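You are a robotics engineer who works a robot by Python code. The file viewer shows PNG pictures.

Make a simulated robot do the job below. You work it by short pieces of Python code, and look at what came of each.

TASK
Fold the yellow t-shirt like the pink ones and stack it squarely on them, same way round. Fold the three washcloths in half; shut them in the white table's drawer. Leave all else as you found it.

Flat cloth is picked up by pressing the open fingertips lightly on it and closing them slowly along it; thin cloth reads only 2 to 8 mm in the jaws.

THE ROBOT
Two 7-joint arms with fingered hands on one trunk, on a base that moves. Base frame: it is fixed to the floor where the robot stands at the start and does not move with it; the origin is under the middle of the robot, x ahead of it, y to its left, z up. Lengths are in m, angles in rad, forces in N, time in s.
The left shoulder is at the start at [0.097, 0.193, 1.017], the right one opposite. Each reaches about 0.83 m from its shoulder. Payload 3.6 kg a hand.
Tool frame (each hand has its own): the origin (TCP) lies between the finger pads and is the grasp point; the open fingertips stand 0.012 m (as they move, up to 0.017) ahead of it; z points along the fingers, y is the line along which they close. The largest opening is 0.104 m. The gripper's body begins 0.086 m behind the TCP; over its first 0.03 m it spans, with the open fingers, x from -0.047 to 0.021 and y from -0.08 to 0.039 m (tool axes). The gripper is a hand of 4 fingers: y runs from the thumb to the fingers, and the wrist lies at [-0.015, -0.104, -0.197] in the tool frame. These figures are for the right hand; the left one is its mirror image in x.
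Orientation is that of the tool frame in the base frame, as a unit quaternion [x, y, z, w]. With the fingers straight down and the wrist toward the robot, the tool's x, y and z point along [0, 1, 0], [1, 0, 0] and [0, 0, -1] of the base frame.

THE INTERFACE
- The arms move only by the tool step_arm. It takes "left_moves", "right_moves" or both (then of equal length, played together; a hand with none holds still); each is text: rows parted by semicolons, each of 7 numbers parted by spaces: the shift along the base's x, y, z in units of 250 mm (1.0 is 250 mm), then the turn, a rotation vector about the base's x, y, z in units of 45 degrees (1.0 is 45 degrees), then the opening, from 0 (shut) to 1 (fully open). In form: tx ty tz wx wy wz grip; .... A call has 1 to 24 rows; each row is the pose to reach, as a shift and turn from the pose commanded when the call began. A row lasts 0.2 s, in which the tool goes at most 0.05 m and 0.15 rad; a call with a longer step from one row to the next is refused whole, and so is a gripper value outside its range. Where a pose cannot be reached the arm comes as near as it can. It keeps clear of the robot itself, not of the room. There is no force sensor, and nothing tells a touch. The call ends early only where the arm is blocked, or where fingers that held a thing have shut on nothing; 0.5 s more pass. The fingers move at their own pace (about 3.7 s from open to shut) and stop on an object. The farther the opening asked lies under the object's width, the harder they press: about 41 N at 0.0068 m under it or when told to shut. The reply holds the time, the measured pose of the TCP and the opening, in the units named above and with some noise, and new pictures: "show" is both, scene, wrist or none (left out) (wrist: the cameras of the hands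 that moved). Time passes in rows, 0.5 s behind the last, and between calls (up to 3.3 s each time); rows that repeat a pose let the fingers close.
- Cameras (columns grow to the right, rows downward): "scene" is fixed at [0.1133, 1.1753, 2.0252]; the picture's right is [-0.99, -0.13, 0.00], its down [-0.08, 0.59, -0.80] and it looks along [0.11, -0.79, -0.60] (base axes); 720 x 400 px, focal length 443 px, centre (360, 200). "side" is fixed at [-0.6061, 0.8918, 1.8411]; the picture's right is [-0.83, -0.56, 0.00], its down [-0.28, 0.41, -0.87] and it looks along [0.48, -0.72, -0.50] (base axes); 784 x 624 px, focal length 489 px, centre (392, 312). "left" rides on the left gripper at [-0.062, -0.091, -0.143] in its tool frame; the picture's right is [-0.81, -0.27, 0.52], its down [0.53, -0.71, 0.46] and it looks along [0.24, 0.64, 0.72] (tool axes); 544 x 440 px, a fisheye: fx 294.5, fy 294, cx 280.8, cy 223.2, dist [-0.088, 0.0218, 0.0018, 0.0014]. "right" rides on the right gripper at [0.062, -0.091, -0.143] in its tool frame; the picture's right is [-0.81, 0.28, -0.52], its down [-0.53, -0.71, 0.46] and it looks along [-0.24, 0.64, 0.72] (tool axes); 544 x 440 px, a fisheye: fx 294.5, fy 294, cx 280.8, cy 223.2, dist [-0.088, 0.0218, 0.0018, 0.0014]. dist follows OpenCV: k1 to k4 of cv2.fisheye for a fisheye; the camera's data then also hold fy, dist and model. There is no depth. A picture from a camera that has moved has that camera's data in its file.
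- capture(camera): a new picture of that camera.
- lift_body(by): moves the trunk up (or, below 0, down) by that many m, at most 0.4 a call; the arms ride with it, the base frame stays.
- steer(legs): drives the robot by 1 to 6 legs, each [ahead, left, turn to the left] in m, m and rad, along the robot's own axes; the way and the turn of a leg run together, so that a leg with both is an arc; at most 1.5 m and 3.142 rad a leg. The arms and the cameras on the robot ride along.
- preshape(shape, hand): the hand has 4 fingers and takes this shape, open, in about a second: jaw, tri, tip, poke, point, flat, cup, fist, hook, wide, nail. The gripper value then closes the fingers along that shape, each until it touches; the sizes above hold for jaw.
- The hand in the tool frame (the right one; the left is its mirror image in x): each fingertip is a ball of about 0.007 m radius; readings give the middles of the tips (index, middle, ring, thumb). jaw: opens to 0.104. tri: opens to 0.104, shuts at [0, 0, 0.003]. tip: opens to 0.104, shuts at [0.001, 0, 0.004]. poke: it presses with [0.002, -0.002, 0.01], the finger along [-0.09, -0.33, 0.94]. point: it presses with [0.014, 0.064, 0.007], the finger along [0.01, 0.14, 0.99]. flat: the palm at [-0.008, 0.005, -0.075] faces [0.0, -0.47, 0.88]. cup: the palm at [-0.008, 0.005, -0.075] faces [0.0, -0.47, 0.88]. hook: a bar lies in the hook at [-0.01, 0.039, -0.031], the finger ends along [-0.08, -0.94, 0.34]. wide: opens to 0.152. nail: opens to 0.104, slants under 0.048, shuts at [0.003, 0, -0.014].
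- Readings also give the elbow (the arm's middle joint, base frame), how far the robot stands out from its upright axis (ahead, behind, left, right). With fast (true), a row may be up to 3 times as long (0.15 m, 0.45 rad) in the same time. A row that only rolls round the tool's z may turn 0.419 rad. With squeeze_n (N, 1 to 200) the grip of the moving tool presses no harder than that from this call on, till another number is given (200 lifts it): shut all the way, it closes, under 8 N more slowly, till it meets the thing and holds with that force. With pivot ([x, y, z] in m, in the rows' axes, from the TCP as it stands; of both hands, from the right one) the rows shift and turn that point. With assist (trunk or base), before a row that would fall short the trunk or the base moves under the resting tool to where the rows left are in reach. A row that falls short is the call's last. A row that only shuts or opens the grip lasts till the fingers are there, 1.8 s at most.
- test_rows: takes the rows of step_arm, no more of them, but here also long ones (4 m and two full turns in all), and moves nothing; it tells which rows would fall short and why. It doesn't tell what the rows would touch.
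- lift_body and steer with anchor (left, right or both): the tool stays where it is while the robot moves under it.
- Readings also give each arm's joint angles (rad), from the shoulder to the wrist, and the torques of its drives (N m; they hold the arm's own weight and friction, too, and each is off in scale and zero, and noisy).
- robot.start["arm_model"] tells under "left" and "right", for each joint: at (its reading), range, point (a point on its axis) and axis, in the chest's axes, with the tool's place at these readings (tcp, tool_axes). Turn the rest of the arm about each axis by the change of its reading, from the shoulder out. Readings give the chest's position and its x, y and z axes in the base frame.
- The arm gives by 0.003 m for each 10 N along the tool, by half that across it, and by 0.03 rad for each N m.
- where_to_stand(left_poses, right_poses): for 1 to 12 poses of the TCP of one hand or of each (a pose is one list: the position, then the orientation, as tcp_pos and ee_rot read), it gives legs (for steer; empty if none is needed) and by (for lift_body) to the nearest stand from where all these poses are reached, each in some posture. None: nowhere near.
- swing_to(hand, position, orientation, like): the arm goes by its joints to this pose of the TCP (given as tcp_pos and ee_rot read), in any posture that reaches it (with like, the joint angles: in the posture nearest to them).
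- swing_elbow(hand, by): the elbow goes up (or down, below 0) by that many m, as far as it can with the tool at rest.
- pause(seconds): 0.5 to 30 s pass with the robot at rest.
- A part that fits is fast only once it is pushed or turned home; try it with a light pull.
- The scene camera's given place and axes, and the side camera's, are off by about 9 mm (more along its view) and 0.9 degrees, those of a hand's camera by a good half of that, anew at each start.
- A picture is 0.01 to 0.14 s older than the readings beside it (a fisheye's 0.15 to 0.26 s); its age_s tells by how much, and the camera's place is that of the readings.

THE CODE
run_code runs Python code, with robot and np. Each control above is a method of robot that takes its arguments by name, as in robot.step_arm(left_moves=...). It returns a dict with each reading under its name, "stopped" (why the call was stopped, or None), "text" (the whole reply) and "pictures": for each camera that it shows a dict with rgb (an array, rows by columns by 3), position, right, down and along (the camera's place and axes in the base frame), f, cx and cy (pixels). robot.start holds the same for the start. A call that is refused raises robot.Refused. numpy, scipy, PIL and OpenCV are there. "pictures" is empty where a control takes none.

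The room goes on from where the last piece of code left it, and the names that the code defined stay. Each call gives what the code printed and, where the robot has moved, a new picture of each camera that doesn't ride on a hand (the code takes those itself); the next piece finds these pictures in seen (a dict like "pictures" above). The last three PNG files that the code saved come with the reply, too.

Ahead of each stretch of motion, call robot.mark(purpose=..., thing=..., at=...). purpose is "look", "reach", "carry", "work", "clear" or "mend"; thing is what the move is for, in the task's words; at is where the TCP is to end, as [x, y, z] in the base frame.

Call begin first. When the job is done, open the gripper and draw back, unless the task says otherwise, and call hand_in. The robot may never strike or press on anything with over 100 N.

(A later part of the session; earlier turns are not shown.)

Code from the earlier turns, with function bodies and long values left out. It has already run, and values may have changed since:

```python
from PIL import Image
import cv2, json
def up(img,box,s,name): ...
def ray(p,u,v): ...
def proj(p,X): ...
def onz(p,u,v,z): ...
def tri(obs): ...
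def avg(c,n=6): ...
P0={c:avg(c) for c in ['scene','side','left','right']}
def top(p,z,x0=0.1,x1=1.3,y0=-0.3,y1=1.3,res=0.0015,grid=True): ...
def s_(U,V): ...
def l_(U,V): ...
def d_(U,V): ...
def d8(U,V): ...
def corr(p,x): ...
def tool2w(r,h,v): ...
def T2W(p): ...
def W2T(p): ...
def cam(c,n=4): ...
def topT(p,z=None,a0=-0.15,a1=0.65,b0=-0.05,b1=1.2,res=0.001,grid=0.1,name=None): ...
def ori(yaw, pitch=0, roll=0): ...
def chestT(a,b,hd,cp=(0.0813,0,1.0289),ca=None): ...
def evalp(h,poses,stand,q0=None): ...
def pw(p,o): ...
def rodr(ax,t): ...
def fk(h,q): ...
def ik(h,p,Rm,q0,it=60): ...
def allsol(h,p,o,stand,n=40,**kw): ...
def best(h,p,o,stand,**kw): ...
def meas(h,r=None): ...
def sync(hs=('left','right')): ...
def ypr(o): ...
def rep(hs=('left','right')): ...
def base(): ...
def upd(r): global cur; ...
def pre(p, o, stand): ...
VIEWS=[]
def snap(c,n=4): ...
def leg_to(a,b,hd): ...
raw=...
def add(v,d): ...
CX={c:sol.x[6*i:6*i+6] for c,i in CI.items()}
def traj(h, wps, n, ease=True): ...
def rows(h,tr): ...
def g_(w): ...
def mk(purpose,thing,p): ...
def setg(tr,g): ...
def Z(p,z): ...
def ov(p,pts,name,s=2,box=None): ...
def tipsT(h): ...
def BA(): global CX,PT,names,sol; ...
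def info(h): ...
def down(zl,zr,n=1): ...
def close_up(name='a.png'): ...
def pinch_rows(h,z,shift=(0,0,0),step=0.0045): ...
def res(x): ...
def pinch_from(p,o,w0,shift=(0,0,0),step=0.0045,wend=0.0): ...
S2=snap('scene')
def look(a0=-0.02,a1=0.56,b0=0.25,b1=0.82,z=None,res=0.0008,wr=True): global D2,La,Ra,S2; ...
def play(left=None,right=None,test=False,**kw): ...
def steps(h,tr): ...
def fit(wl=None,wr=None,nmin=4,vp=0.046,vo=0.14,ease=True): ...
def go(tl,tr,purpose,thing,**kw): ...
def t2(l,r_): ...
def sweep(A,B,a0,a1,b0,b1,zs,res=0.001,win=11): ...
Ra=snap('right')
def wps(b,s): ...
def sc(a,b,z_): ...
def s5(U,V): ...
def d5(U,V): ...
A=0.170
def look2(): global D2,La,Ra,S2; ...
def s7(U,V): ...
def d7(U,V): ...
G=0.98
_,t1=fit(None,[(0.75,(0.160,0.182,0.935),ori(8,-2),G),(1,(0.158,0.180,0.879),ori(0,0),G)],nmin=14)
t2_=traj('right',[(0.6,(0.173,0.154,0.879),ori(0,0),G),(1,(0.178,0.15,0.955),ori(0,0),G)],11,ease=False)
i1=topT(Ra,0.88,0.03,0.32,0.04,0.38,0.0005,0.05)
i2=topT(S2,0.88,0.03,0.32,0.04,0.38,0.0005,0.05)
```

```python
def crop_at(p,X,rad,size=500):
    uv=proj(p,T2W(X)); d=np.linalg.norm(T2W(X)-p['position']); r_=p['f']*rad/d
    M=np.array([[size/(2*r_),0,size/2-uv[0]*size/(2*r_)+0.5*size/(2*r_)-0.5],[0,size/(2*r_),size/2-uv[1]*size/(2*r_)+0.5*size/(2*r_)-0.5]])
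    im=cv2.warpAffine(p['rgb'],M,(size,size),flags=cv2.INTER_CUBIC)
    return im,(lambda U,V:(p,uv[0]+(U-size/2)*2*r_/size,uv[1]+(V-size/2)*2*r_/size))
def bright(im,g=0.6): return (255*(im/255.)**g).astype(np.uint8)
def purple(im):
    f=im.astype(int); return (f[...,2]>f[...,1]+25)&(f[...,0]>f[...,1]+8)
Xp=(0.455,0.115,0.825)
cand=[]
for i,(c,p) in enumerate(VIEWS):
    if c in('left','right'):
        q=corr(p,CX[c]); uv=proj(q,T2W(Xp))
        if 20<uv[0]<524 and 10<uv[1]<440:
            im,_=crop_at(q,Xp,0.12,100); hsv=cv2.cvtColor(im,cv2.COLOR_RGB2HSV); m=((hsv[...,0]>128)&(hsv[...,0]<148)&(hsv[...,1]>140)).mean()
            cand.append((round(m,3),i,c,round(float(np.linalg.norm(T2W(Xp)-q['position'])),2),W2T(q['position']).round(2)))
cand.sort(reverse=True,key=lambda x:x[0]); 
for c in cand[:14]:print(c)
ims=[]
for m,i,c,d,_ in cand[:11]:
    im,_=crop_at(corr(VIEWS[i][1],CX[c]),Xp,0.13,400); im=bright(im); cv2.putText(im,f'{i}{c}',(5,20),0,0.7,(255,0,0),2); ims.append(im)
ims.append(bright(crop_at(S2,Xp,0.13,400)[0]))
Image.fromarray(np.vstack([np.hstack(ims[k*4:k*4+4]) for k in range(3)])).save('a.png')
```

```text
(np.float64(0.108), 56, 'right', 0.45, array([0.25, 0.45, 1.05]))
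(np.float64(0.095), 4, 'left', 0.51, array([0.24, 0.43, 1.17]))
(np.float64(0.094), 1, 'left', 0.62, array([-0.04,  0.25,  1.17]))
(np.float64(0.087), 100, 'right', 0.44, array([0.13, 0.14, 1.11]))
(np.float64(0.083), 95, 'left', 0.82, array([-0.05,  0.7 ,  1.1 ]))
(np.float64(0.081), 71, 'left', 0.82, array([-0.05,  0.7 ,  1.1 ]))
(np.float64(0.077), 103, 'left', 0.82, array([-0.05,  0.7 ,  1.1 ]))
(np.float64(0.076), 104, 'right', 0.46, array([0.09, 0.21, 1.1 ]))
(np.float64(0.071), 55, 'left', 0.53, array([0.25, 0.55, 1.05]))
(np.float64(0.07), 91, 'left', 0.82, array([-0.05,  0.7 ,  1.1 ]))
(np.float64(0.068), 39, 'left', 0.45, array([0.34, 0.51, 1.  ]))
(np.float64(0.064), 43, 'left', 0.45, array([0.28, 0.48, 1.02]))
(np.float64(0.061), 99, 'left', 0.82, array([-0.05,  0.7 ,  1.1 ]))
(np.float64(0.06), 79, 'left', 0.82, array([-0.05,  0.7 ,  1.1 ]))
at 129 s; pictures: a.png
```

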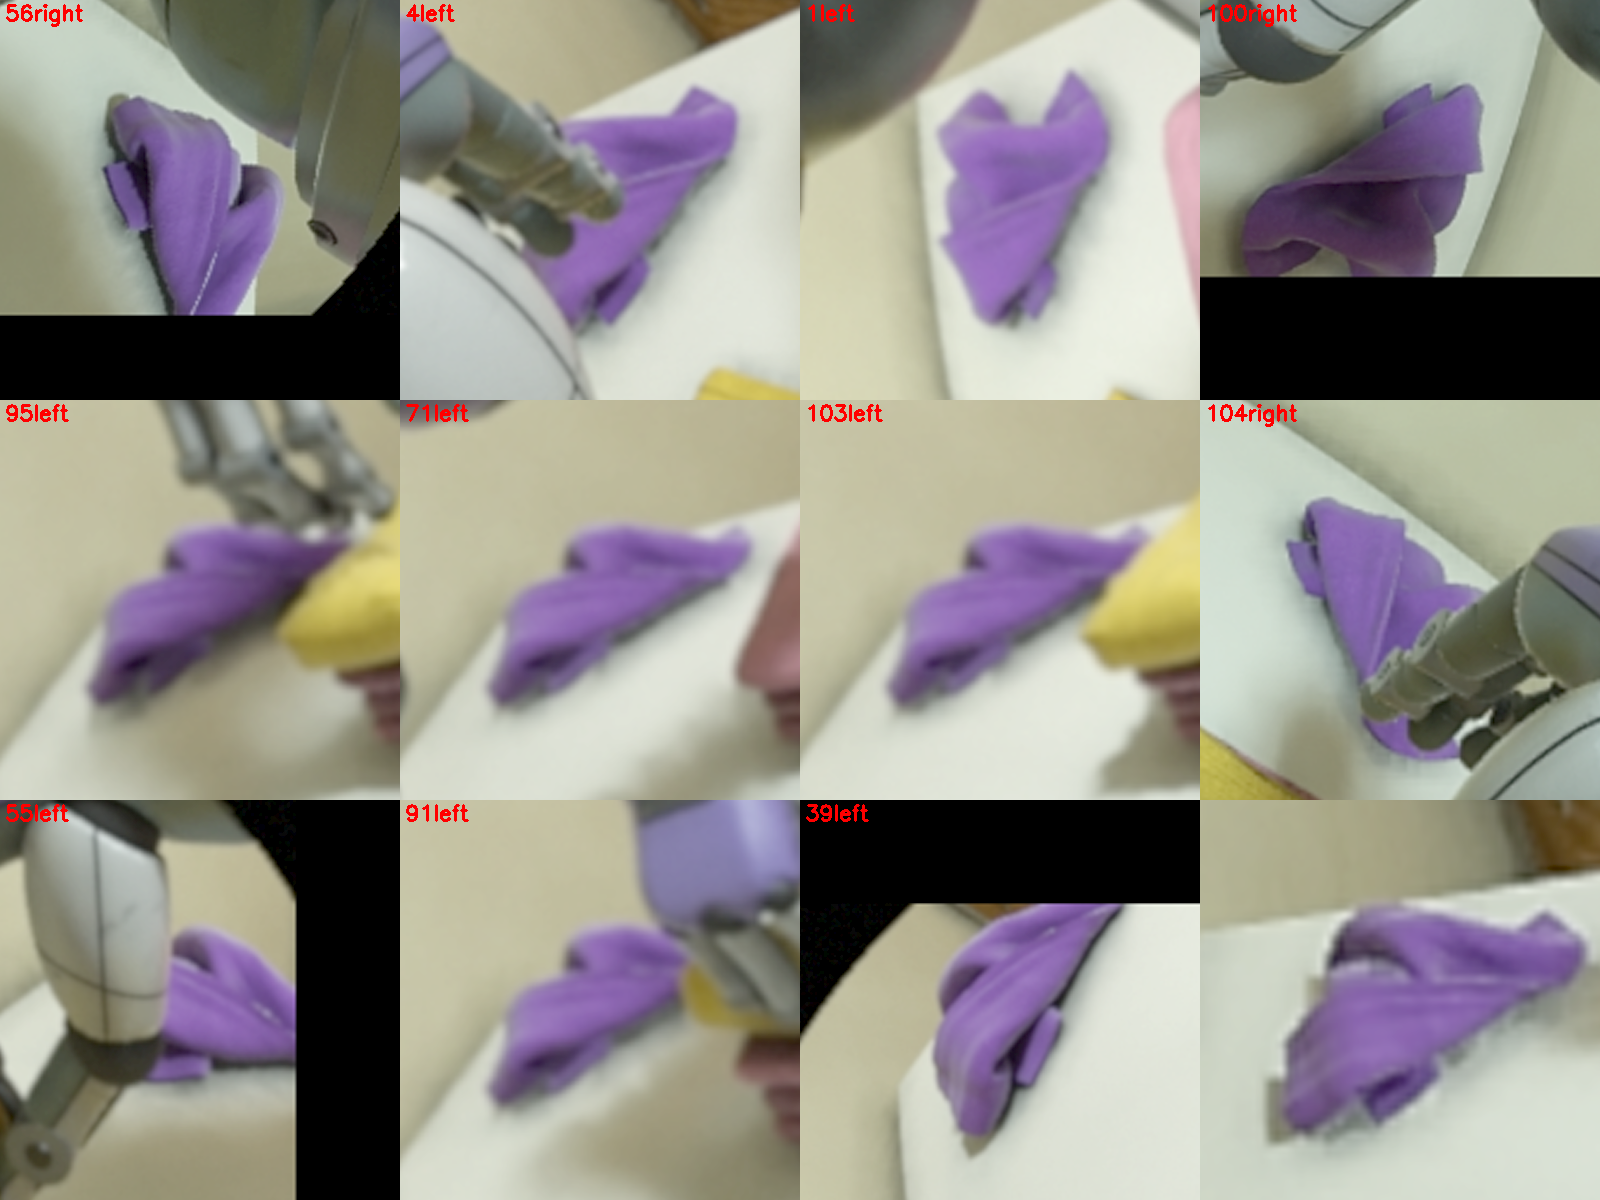

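```python
stand=(-0.225,0.30,-13)
mk('reach','purple washcloth',(0.30,-0.08,0.956))
r=upd(robot.steer(legs=[leg_to(*stand)])); sync(); rep(); print(base())
G=g_(0.06)
tl,tr=fit([(1,(0.37,0.34,0.95),ori(-50,0),G)],[(1,(0.37,0.0,0.93),ori(35,0),G)],nmin=8)
go(tl,tr,'reach','purple washcloth')
La=snap('left');Ra=snap('right')
up(La['rgb'],(0,0,544,440),2,'b.png');up(Ra['rgb'],(0,0,544,440),2,'c.png')
i1,fL=crop_at(La,Xp,0.13,780);i2,fR=crop_at(Ra,Xp,0.15,780)
Image.fromarray(bright(np.hstack([i1,i2]))).save('a.png')
```

```text
t 130.2 stopped None
left [0.2322 0.4625 0.96  ] ypr [-62.1  -0.1  -0.2] err [0. 0. 0.] w 0.0551 el [0.03 0.76 1.03] q [ 2.25  1.51 -1.08  2.17  1.96 -1.35 -0.11]
right [ 0.1953 -0.0804  0.9556] ypr [-17.3   0.1   0.2] err [0. 0. 0.] w 0.0976 el [-0.13 -0.22  1.03] q [ 2.28  1.26 -1.14  2.15  1.33 -1.58  0.91]
(array([-0.2266,  0.3005]), np.float64(-13.00476003307403))
t 132.5 stopped None
left [0.3703 0.3399 0.9504] ypr [-50.    0.1   0.2] err [ 0.3 -0.1  0.4] w 0.0592 el [0.17 0.65 1.03] q [ 2.26  0.94 -1.2   1.78  1.55 -1.33  0.2 ]
right [ 0.37   -0.0003  0.9304] ypr [35.  -0.2 -0.1] err [ 0.  -0.3  0.4] w 0.0638 el [ 0.03 -0.14  1.02] q [ 2.19  0.7  -1.15  1.32  1.59 -1.34 -0.23]
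at 133 s; pictures: scene, side, b.png, c.png, a.png
```

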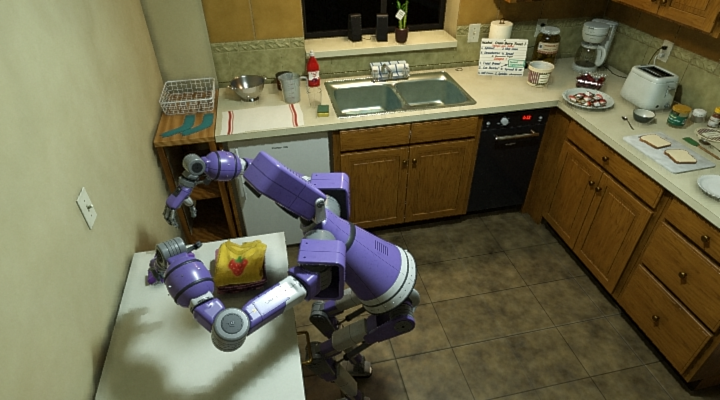

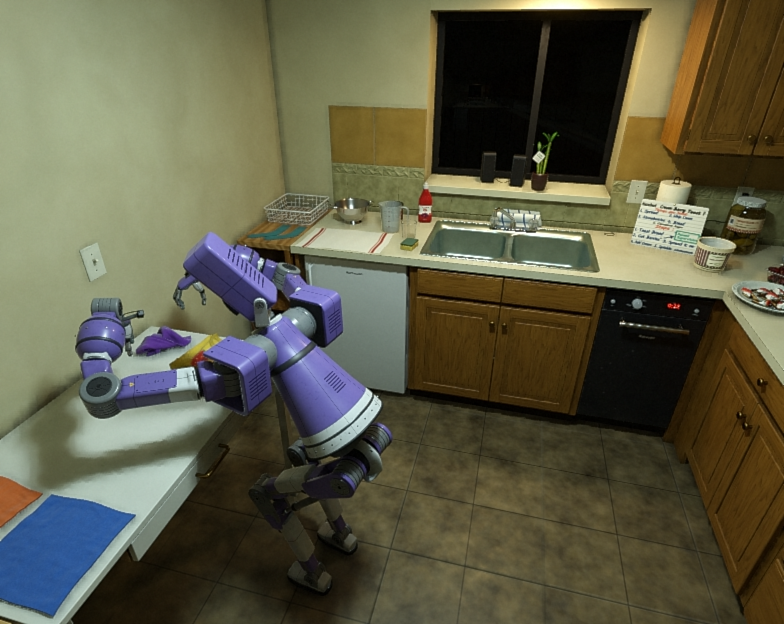

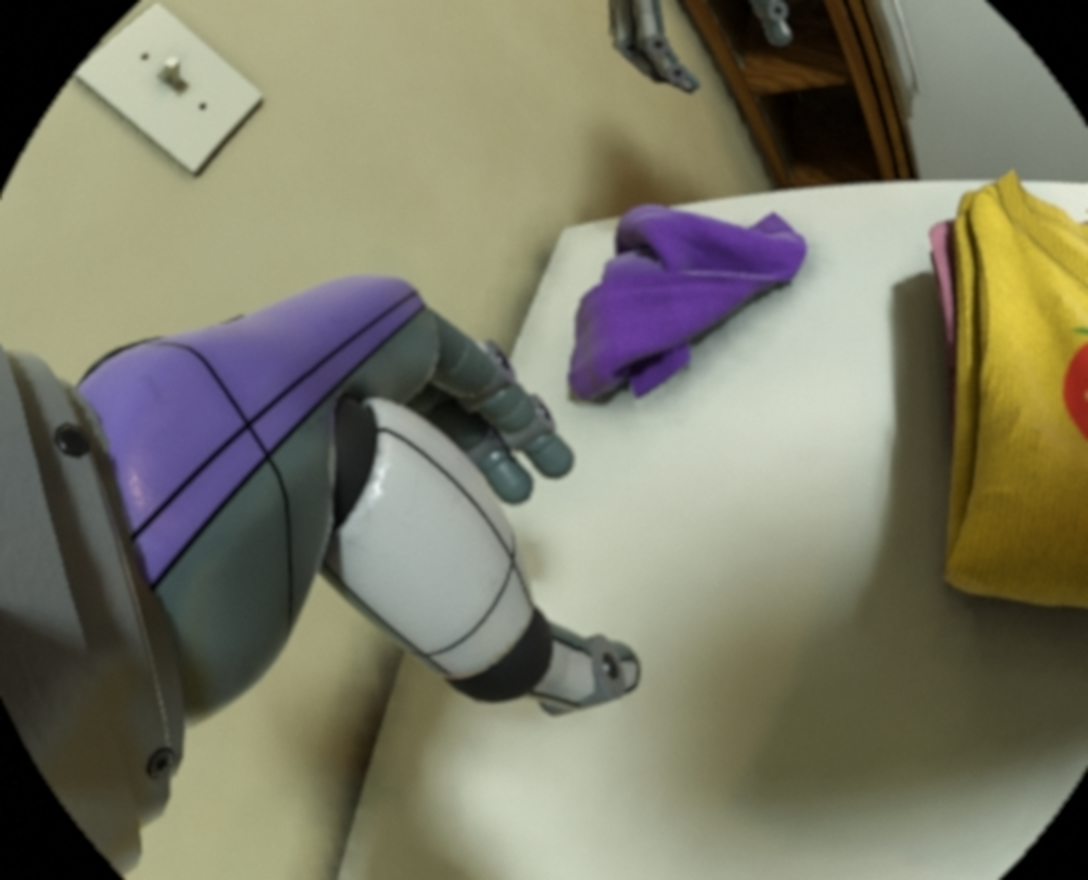

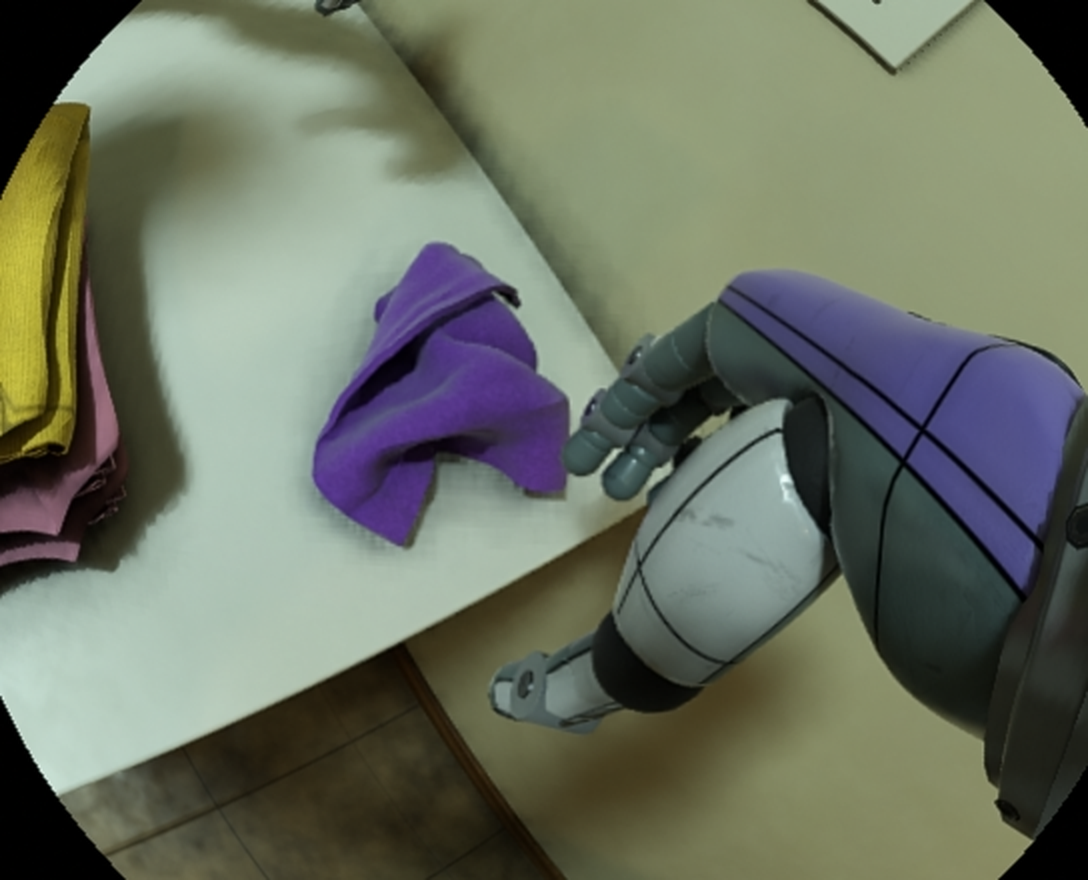

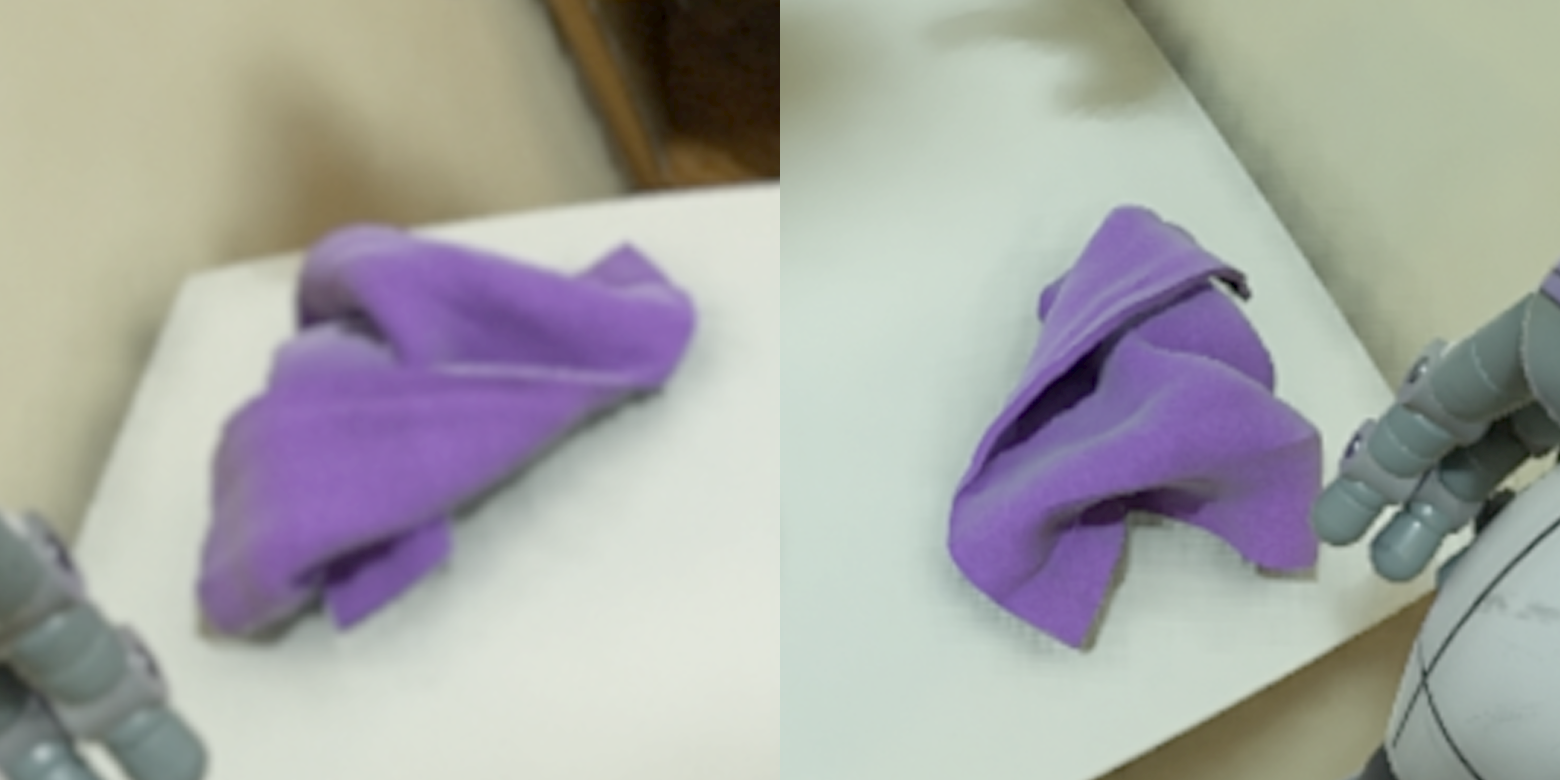

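```python
V100=corr(VIEWS[100][1],CX['right']);V104=corr(VIEWS[104][1],CX['right']);V1=corr(VIEWS[1][1],CX['left'])
_,f100=crop_at(V100,Xp,0.13,400);_,f104=crop_at(V104,Xp,0.13,400);_,f1=crop_at(V1,Xp,0.13,400)
for nm,ob in dict(C1=[fL(628,243),fR(1082-780,650),f1(1072-800,68)],C2=[fR(1318-780,570),f1(983-800,90)],C3=[fR(1252-780,296),f100(1481-1200,170),f104(1404-1200,519-400),f1(941-800,240)],C4=[fL(342,630),f100(1431-1200,84),f104(1287-1200,541-400)],tipnear=[fL(695,315),fR(950-780,530)]).items():
    X,e=tri(ob);print(nm,W2T(X),e)
i1,gL=crop_at(La,(0.23,0.14,0.88),0.09,780);i2,gR=crop_at(Ra,(0.24,0.15,0.86),0.09,780)
Image.fromarray(bright(np.hstack([i1,i2]),0.8)).save('a.png')
i1=topT(Ra,0.82,0.3,0.62,-0.02,0.28,0.0005,0.05);i2=topT(La,0.82,0.3,0.62,-0.02,0.28,0.0005,0.05)
Image.fromarray(bright(np.hstack([i1,i2]))).save('b.png')
```

```text
C1 [0.38   0.0394 0.8117] [0.0005, 0.0007, 0.0003]
C2 [0.4808 0.0284 0.8145] [0.0015, 0.0015]
C3 [0.5024 0.1413 0.8458] [0.0033, 0.0042, 0.0025, 0.0015]
C4 [0.4617 0.1971 0.8074] [0.0011, 0.0016, 0.0009]
tipnear [0.3514 0.0905 0.8213] [0.0002, 0.0002]
at 133 s; pictures: a.png, b.png
```

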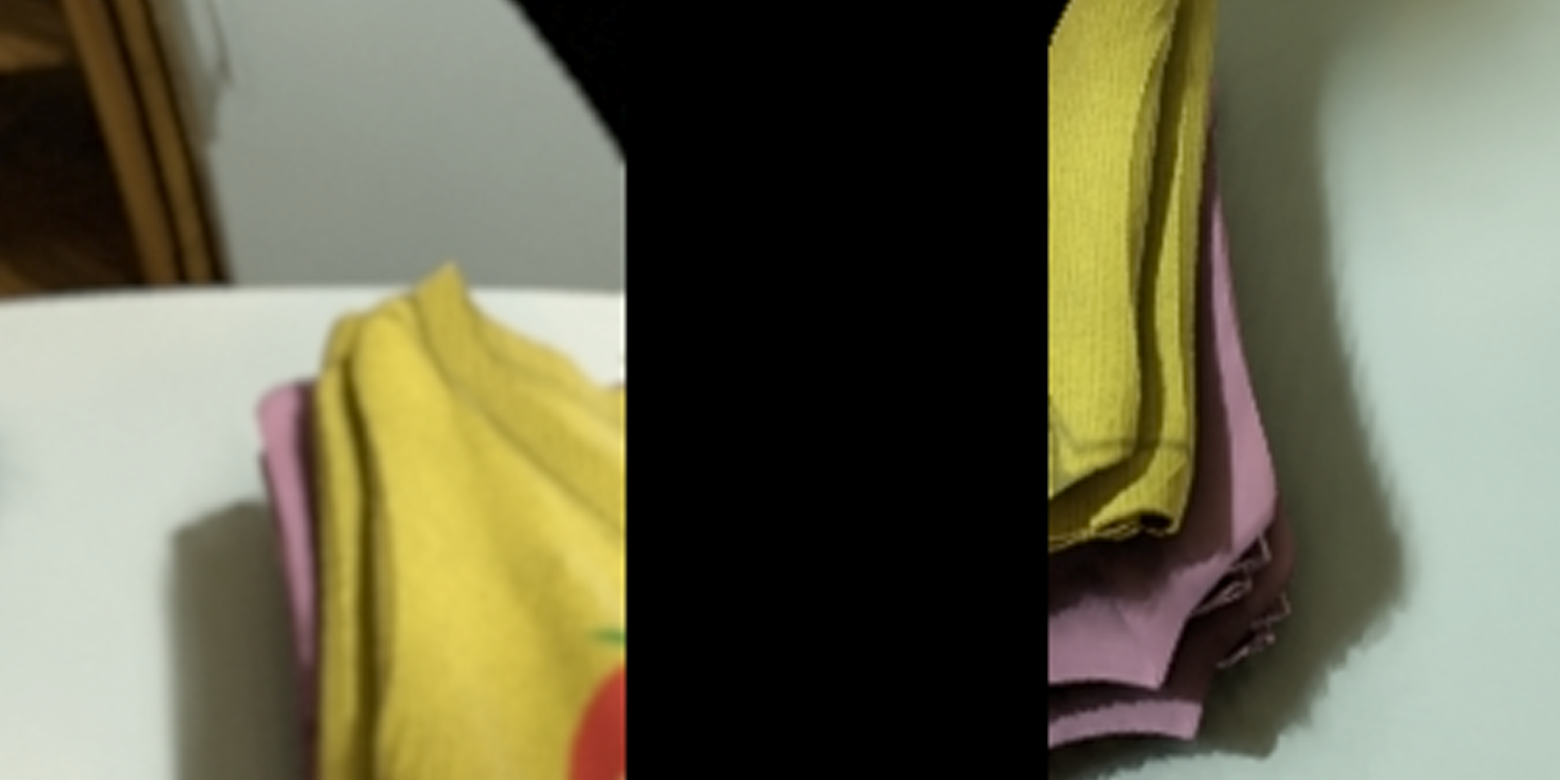

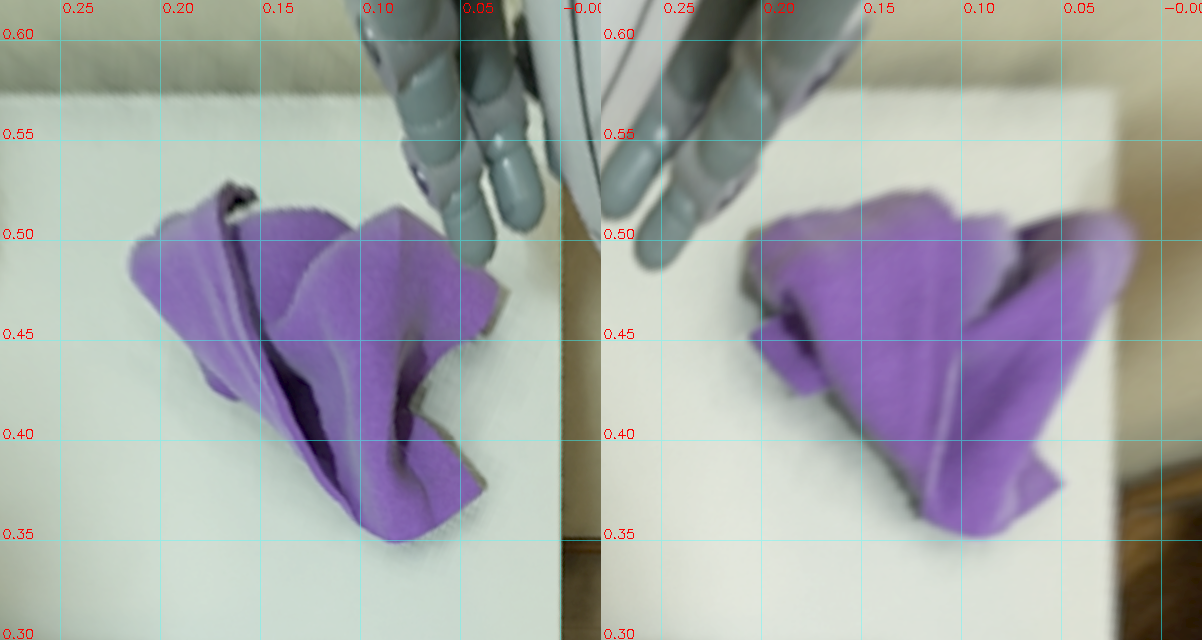

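```python
for nm,ob in dict(hemfar=[gL(338,318),gR(1178-780,532)],shfar=[gL(372,312),gR(1135-780,455)],pinkfar=[gL(262,395),gR(1276-780,505)],colfar=[gL(450,262),(V104,586/2,593/2)]).items():
    X,e=tri(ob);print(nm,W2T(X),e)
i1,_=crop_at(V100,(0.18,0.13,0.875),0.1,780);i2,_=crop_at(V104,(0.18,0.13,0.875),0.1,780)
Image.fromarray(bright(np.hstack([i1,i2]),0.8)).save('a.png')
S2=snap('scene');D2=snap('side')
up(S2['rgb'],(200,225,290,305),12,'b.png')
```

```text
hemfar [0.238  0.1078 0.8746] [0.0005, 0.0005]
shfar [0.2317 0.1202 0.8861] [0.0017, 0.0017]
pinkfar [0.2612 0.1157 0.8568] [0.0002, 0.0002]
colfar [0.2056 0.1061 0.8911] [0.0005, 0.0005]
at 133 s; pictures: a.png, b.png
```

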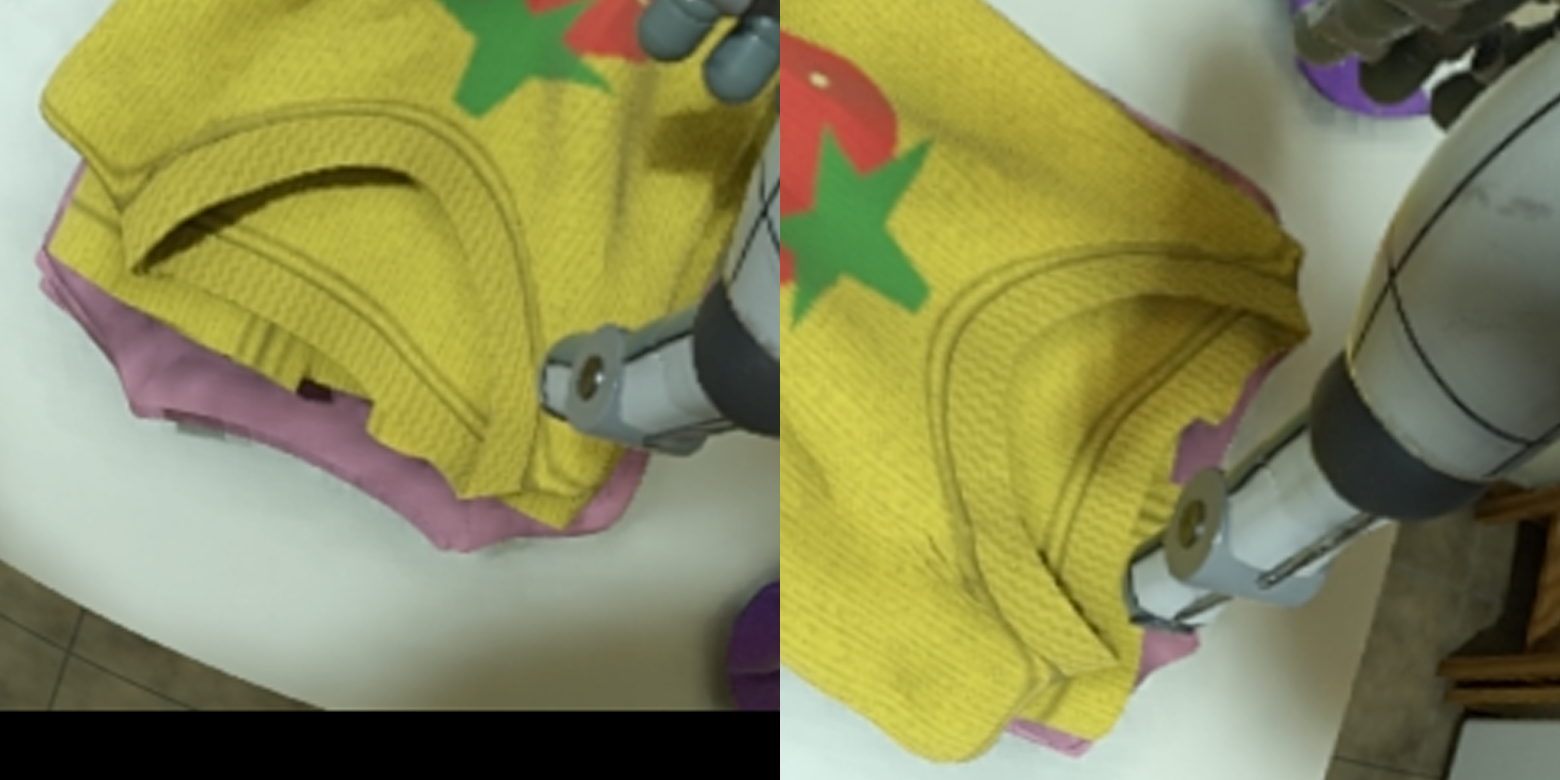

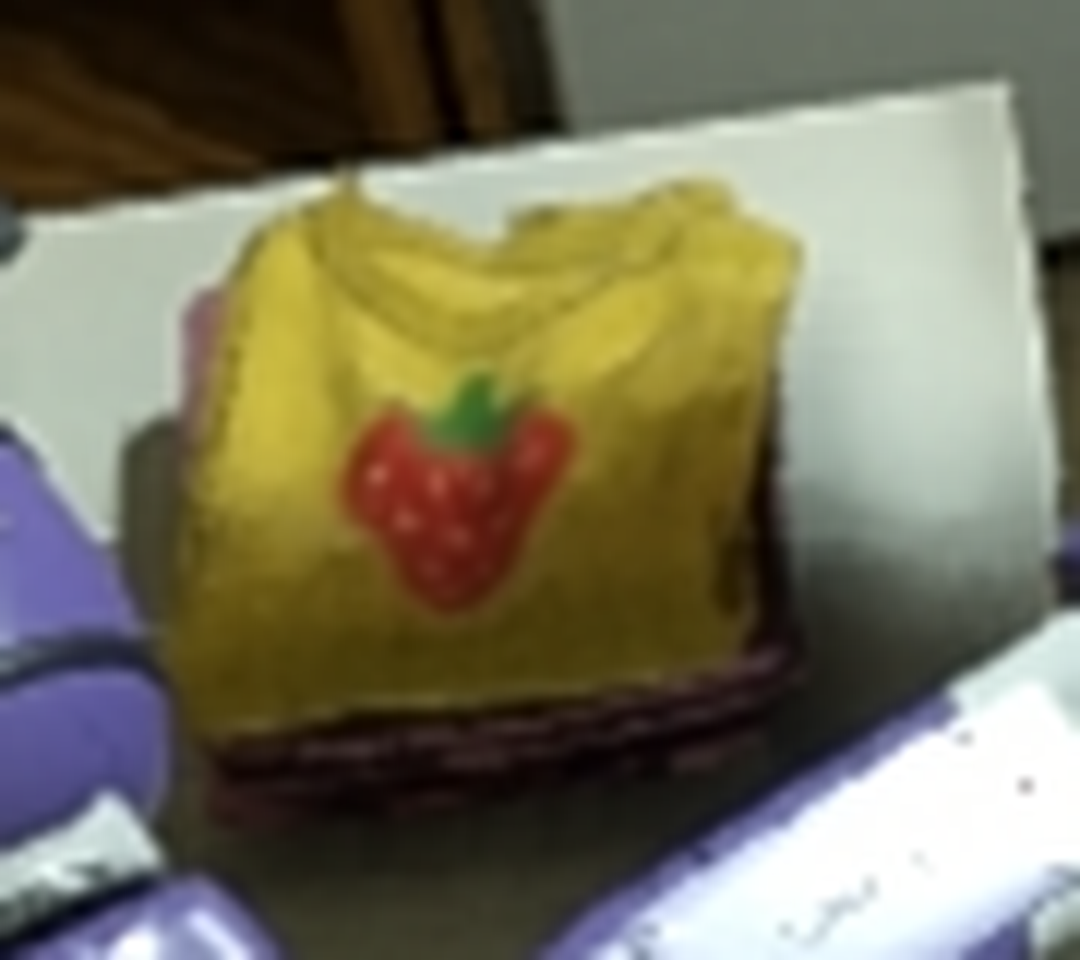

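```python
def rect(p,z_,hr,box=(0.03,0.32,0.04,0.38),res=0.0005,smin=90):
    a0,a1,b0,b1=box; im=topT(p,z_,a0,a1,b0,b1,res,0); hsv=cv2.cvtColor(im,cv2.COLOR_RGB2HSV)
    m=((hsv[...,0]>=hr[0])&(hsv[...,0]<=hr[1])&(hsv[...,1]>smin)&(hsv[...,2]>50)).astype(np.uint8)
    m=cv2.morphologyEx(m,cv2.MORPH_OPEN,np.ones((7,7)))
    c=max(cv2.findContours(m,cv2.RETR_EXTERNAL,cv2.CHAIN_APPROX_NONE)[0],key=cv2.contourArea)
    (u,v),(w_,h_),an=cv2.minAreaRect(c); M=cv2.moments(c)
    return dict(a=round(a1-v*res,3),b=round(b1-u*res,3),size=(round(w_*res,3),round(h_*res,3)),ang=round(an,1),ca=round(a1-M['m01']/M['m00']*res,3),cb=round(b1-M['m10']/M['m00']*res,3))
print('yellow',rect(V104,0.879,(20,35)))
print('pink',rect(corr(raw['L2'][1],CX['left']),0.853,(150,180),smin=50),rect(corr(P0['scene'],CX['scene']),0.853,(150,180),smin=50))
```

```text
yellow {'a': 0.164, 'b': 0.22, 'size': (0.229, 0.179), 'ang': 7.6, 'ca': 0.165, 'cb': 0.223}
pink {'a': 0.146, 'b': 0.206, 'size': (0.223, 0.124), 'ang': 0.8, 'ca': 0.129, 'cb': 0.221} {'a': 0.173, 'b': 0.209, 'size': (0.179, 0.222), 'ang': 89.0, 'ca': 0.172, 'cb': 0.21}
at 133 s; pictures: none, as the robot has not moved
```

```python
G=g_(0.05); o=ori(0,-12); p=np.array([0.224,0.163,0.876])
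_,t1=fit(None,[(0.45,(0.29,0.09,0.955),ori(18,-6),G),(0.8,(0.228,0.160,0.925),ori(2,-12),G),(1,p,o,G)],nmin=11)
t1+=pinch_from(p,o,0.05,(0.002,0,-0.0045))
print(len(t1))
go(None,t1,'mend','yellow t-shirt',squeeze_n=10)
look2()
print(rect(S2,0.879,(20,35)))
i1=topT(Ra,0.88,0.03,0.32,0.04,0.38,0.0005,0.05);i2=topT(S2,0.88,0.03,0.32,0.04,0.38,0.0005,0.05)
Image.fromarray(np.hstack([i1,i2])).save('b.png')
```

```text
22
t 138.0 stopped None
left [0.3702 0.34   0.9502] ypr [-50.    0.1   0.2] err [0.2 0.  0.2] w 0.0592 el [0.17 0.65 1.03] q [ 2.26  0.94 -1.2   1.78  1.55 -1.33  0.21]
right [0.2257 0.1623 0.8718] ypr [  0.2 -12.   -0.3] err [-0.3 -0.7  0.3] w 0.0151 el [ 0.06 -0.12  1.03] q [ 2.26  0.59 -1.37  2.09  1.3  -1.61  1.24]
{'a': 0.173, 'b': 0.205, 'size': (0.255, 0.188), 'ang': 1.8, 'ca': 0.172, 'cb': 0.224}
at 139 s; pictures: scene, side, a.png, c.png, b.png
```

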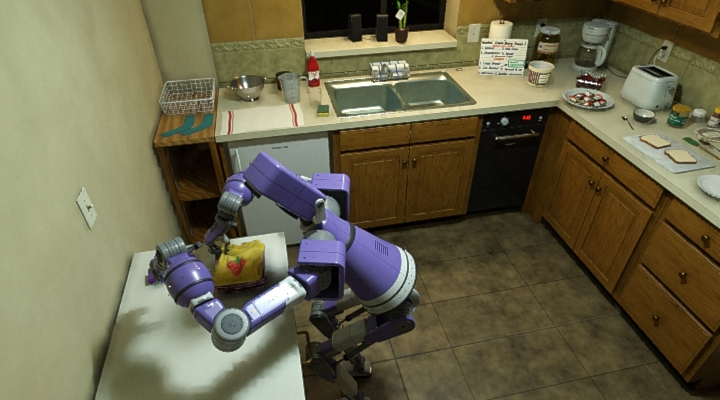

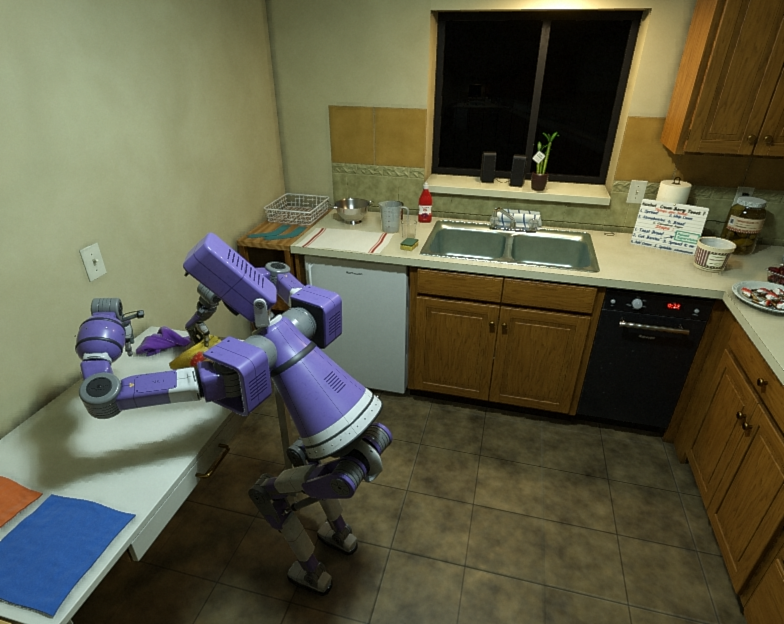

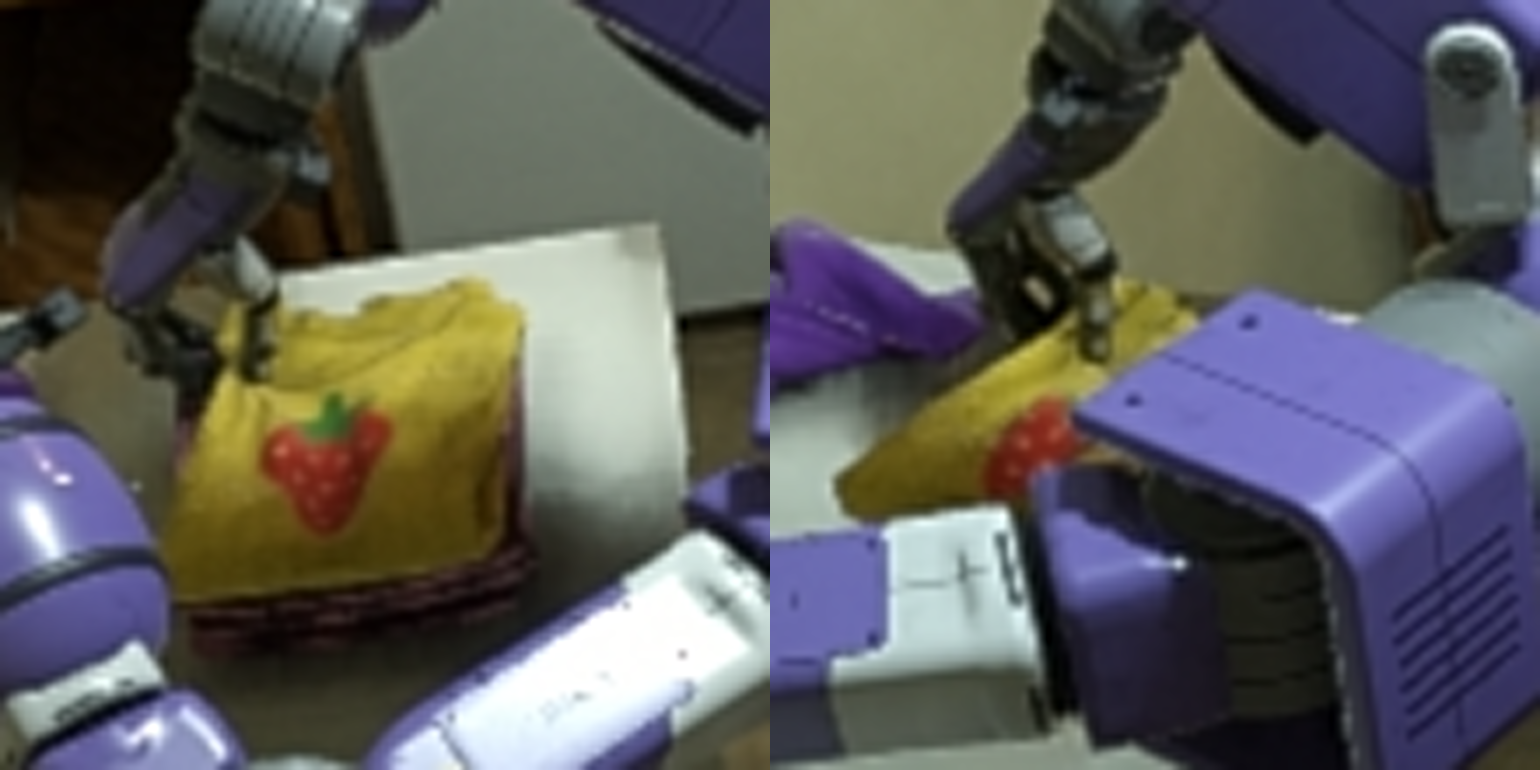

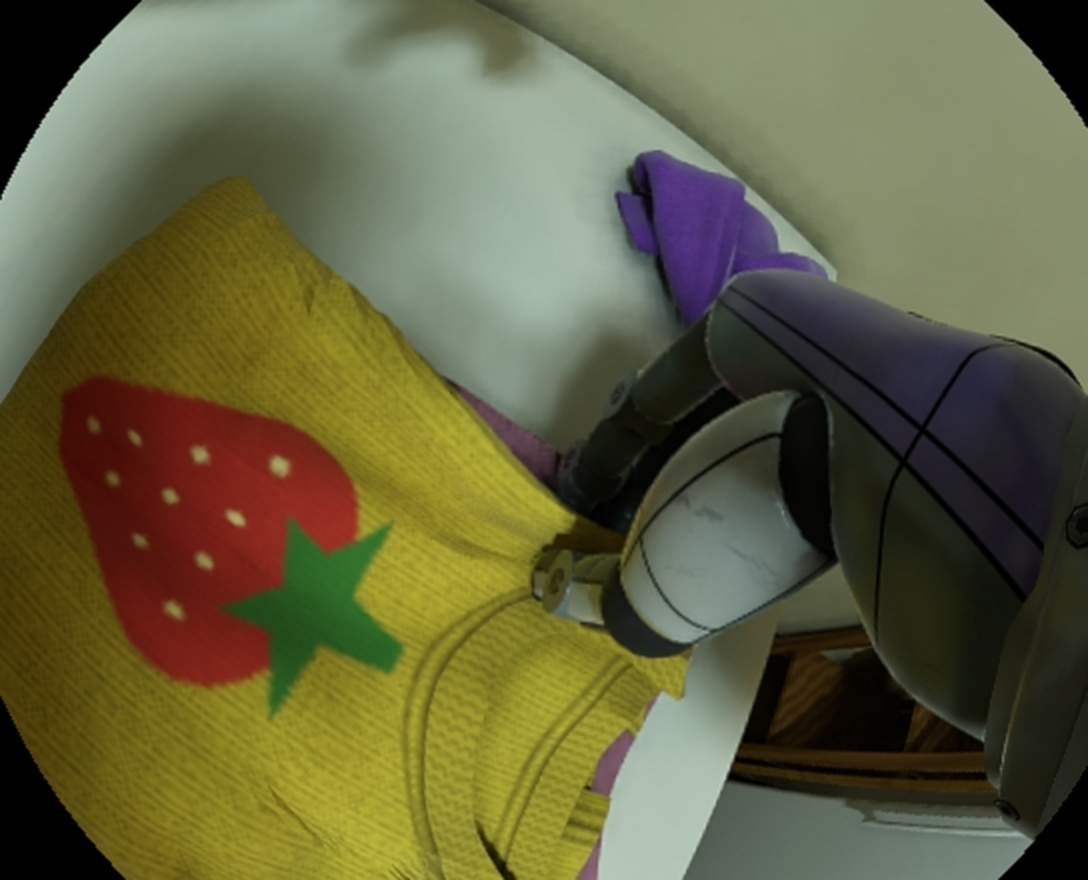

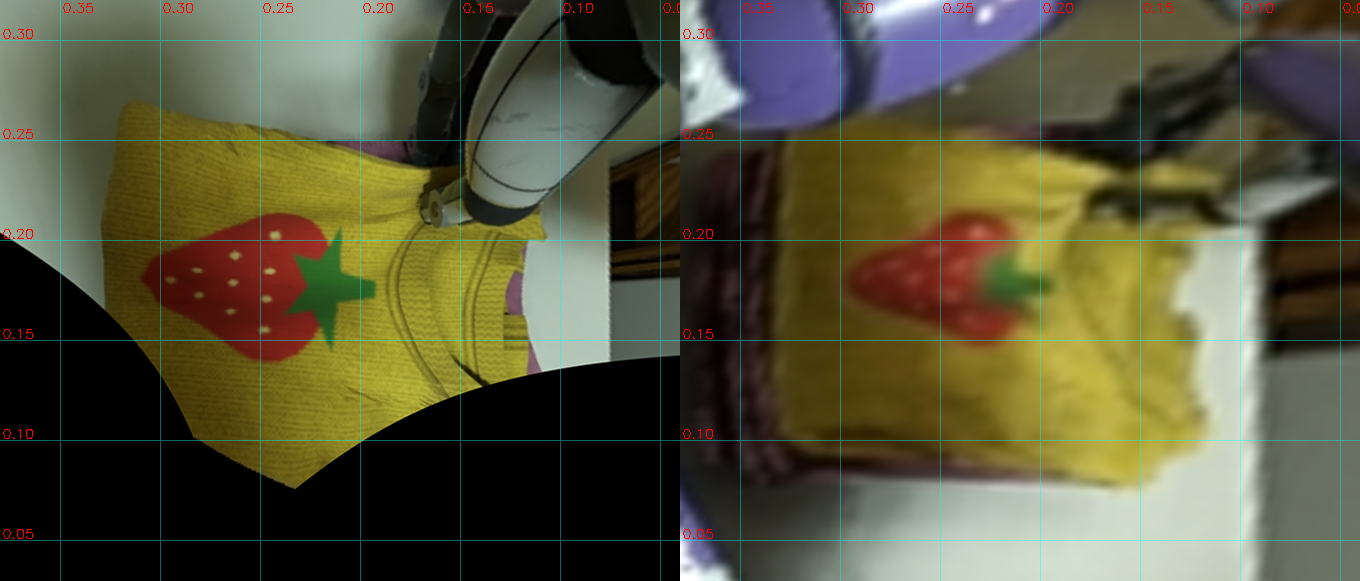

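```python
t1=traj('right',[(0.3,(0.230,0.161,0.880),o,0),(0.8,(0.246,0.153,0.880),o,0),(1,(0.246,0.153,0.874),o,0)],7)
go(None,t1,'mend','yellow t-shirt')
S2=snap('scene');Ra=snap('right')
i1=topT(Ra,0.88,0.03,0.32,0.04,0.38,0.0005,0.05);i2=topT(S2,0.88,0.03,0.32,0.04,0.38,0.0005,0.05)
Image.fromarray(np.hstack([i1,i2])).save('a.png')
t1=traj('right',[(0.55,(0.256,0.153,0.882),o,g_(0.045)),(1,(0.27,0.14,0.955),ori(5,-8),g_(0.05))],11,ease=False)
go(None,t1,'clear','yellow t-shirt')
S2=snap('scene');Ra=snap('right');La=snap('left')
i1=topT(Ra,0.88,0.03,0.32,0.04,0.38,0.0005,0.05);i2=topT(S2,0.88,0.03,0.32,0.04,0.38,0.0005,0.05)
Image.fromarray(np.hstack([i1,i2])).save('b.png');up(Ra['rgb'],(0,0,544,440),2,'c.png')
print(rect(S2,0.879,(20,35),box=(0.03,0.3,0.095,0.38)))
```

```text
t 140.9 stopped None
left [0.3702 0.34   0.9502] ypr [-50.    0.1   0.2] err [0.2 0.  0.2] w 0.0592 el [0.17 0.65 1.03] q [ 2.26  0.94 -1.2   1.78  1.55 -1.33  0.21]
right [0.2461 0.1527 0.8738] ypr [  0.2 -12.   -0.3] err [ 0.1 -0.3 -0.2] w 0.0083 el [ 0.06 -0.12  1.03] q [ 2.26  0.59 -1.37  2.01  1.29 -1.6   1.16]
t 143.9 stopped None
left [0.3702 0.34   0.9501] ypr [-50.    0.1   0.2] err [0.2 0.  0.1] w 0.0592 el [0.17 0.65 1.03] q [ 2.26  0.94 -1.2   1.78  1.55 -1.33  0.2 ]
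right [0.2697 0.1394 0.9553] ypr [ 5.  -7.9 -0.3] err [-0.3 -0.6  0.3] w 0.0491 el [ 0.05 -0.11  1.07] q [ 2.38  0.59 -1.27  1.88  1.39 -1.62  0.96]
{'a': 0.187, 'b': 0.217, 'size': (0.229, 0.179), 'ang': 7.4, 'ca': 0.185, 'cb': 0.215}
at 144 s; pictures: scene, side, a.png, b.png, c.png
```

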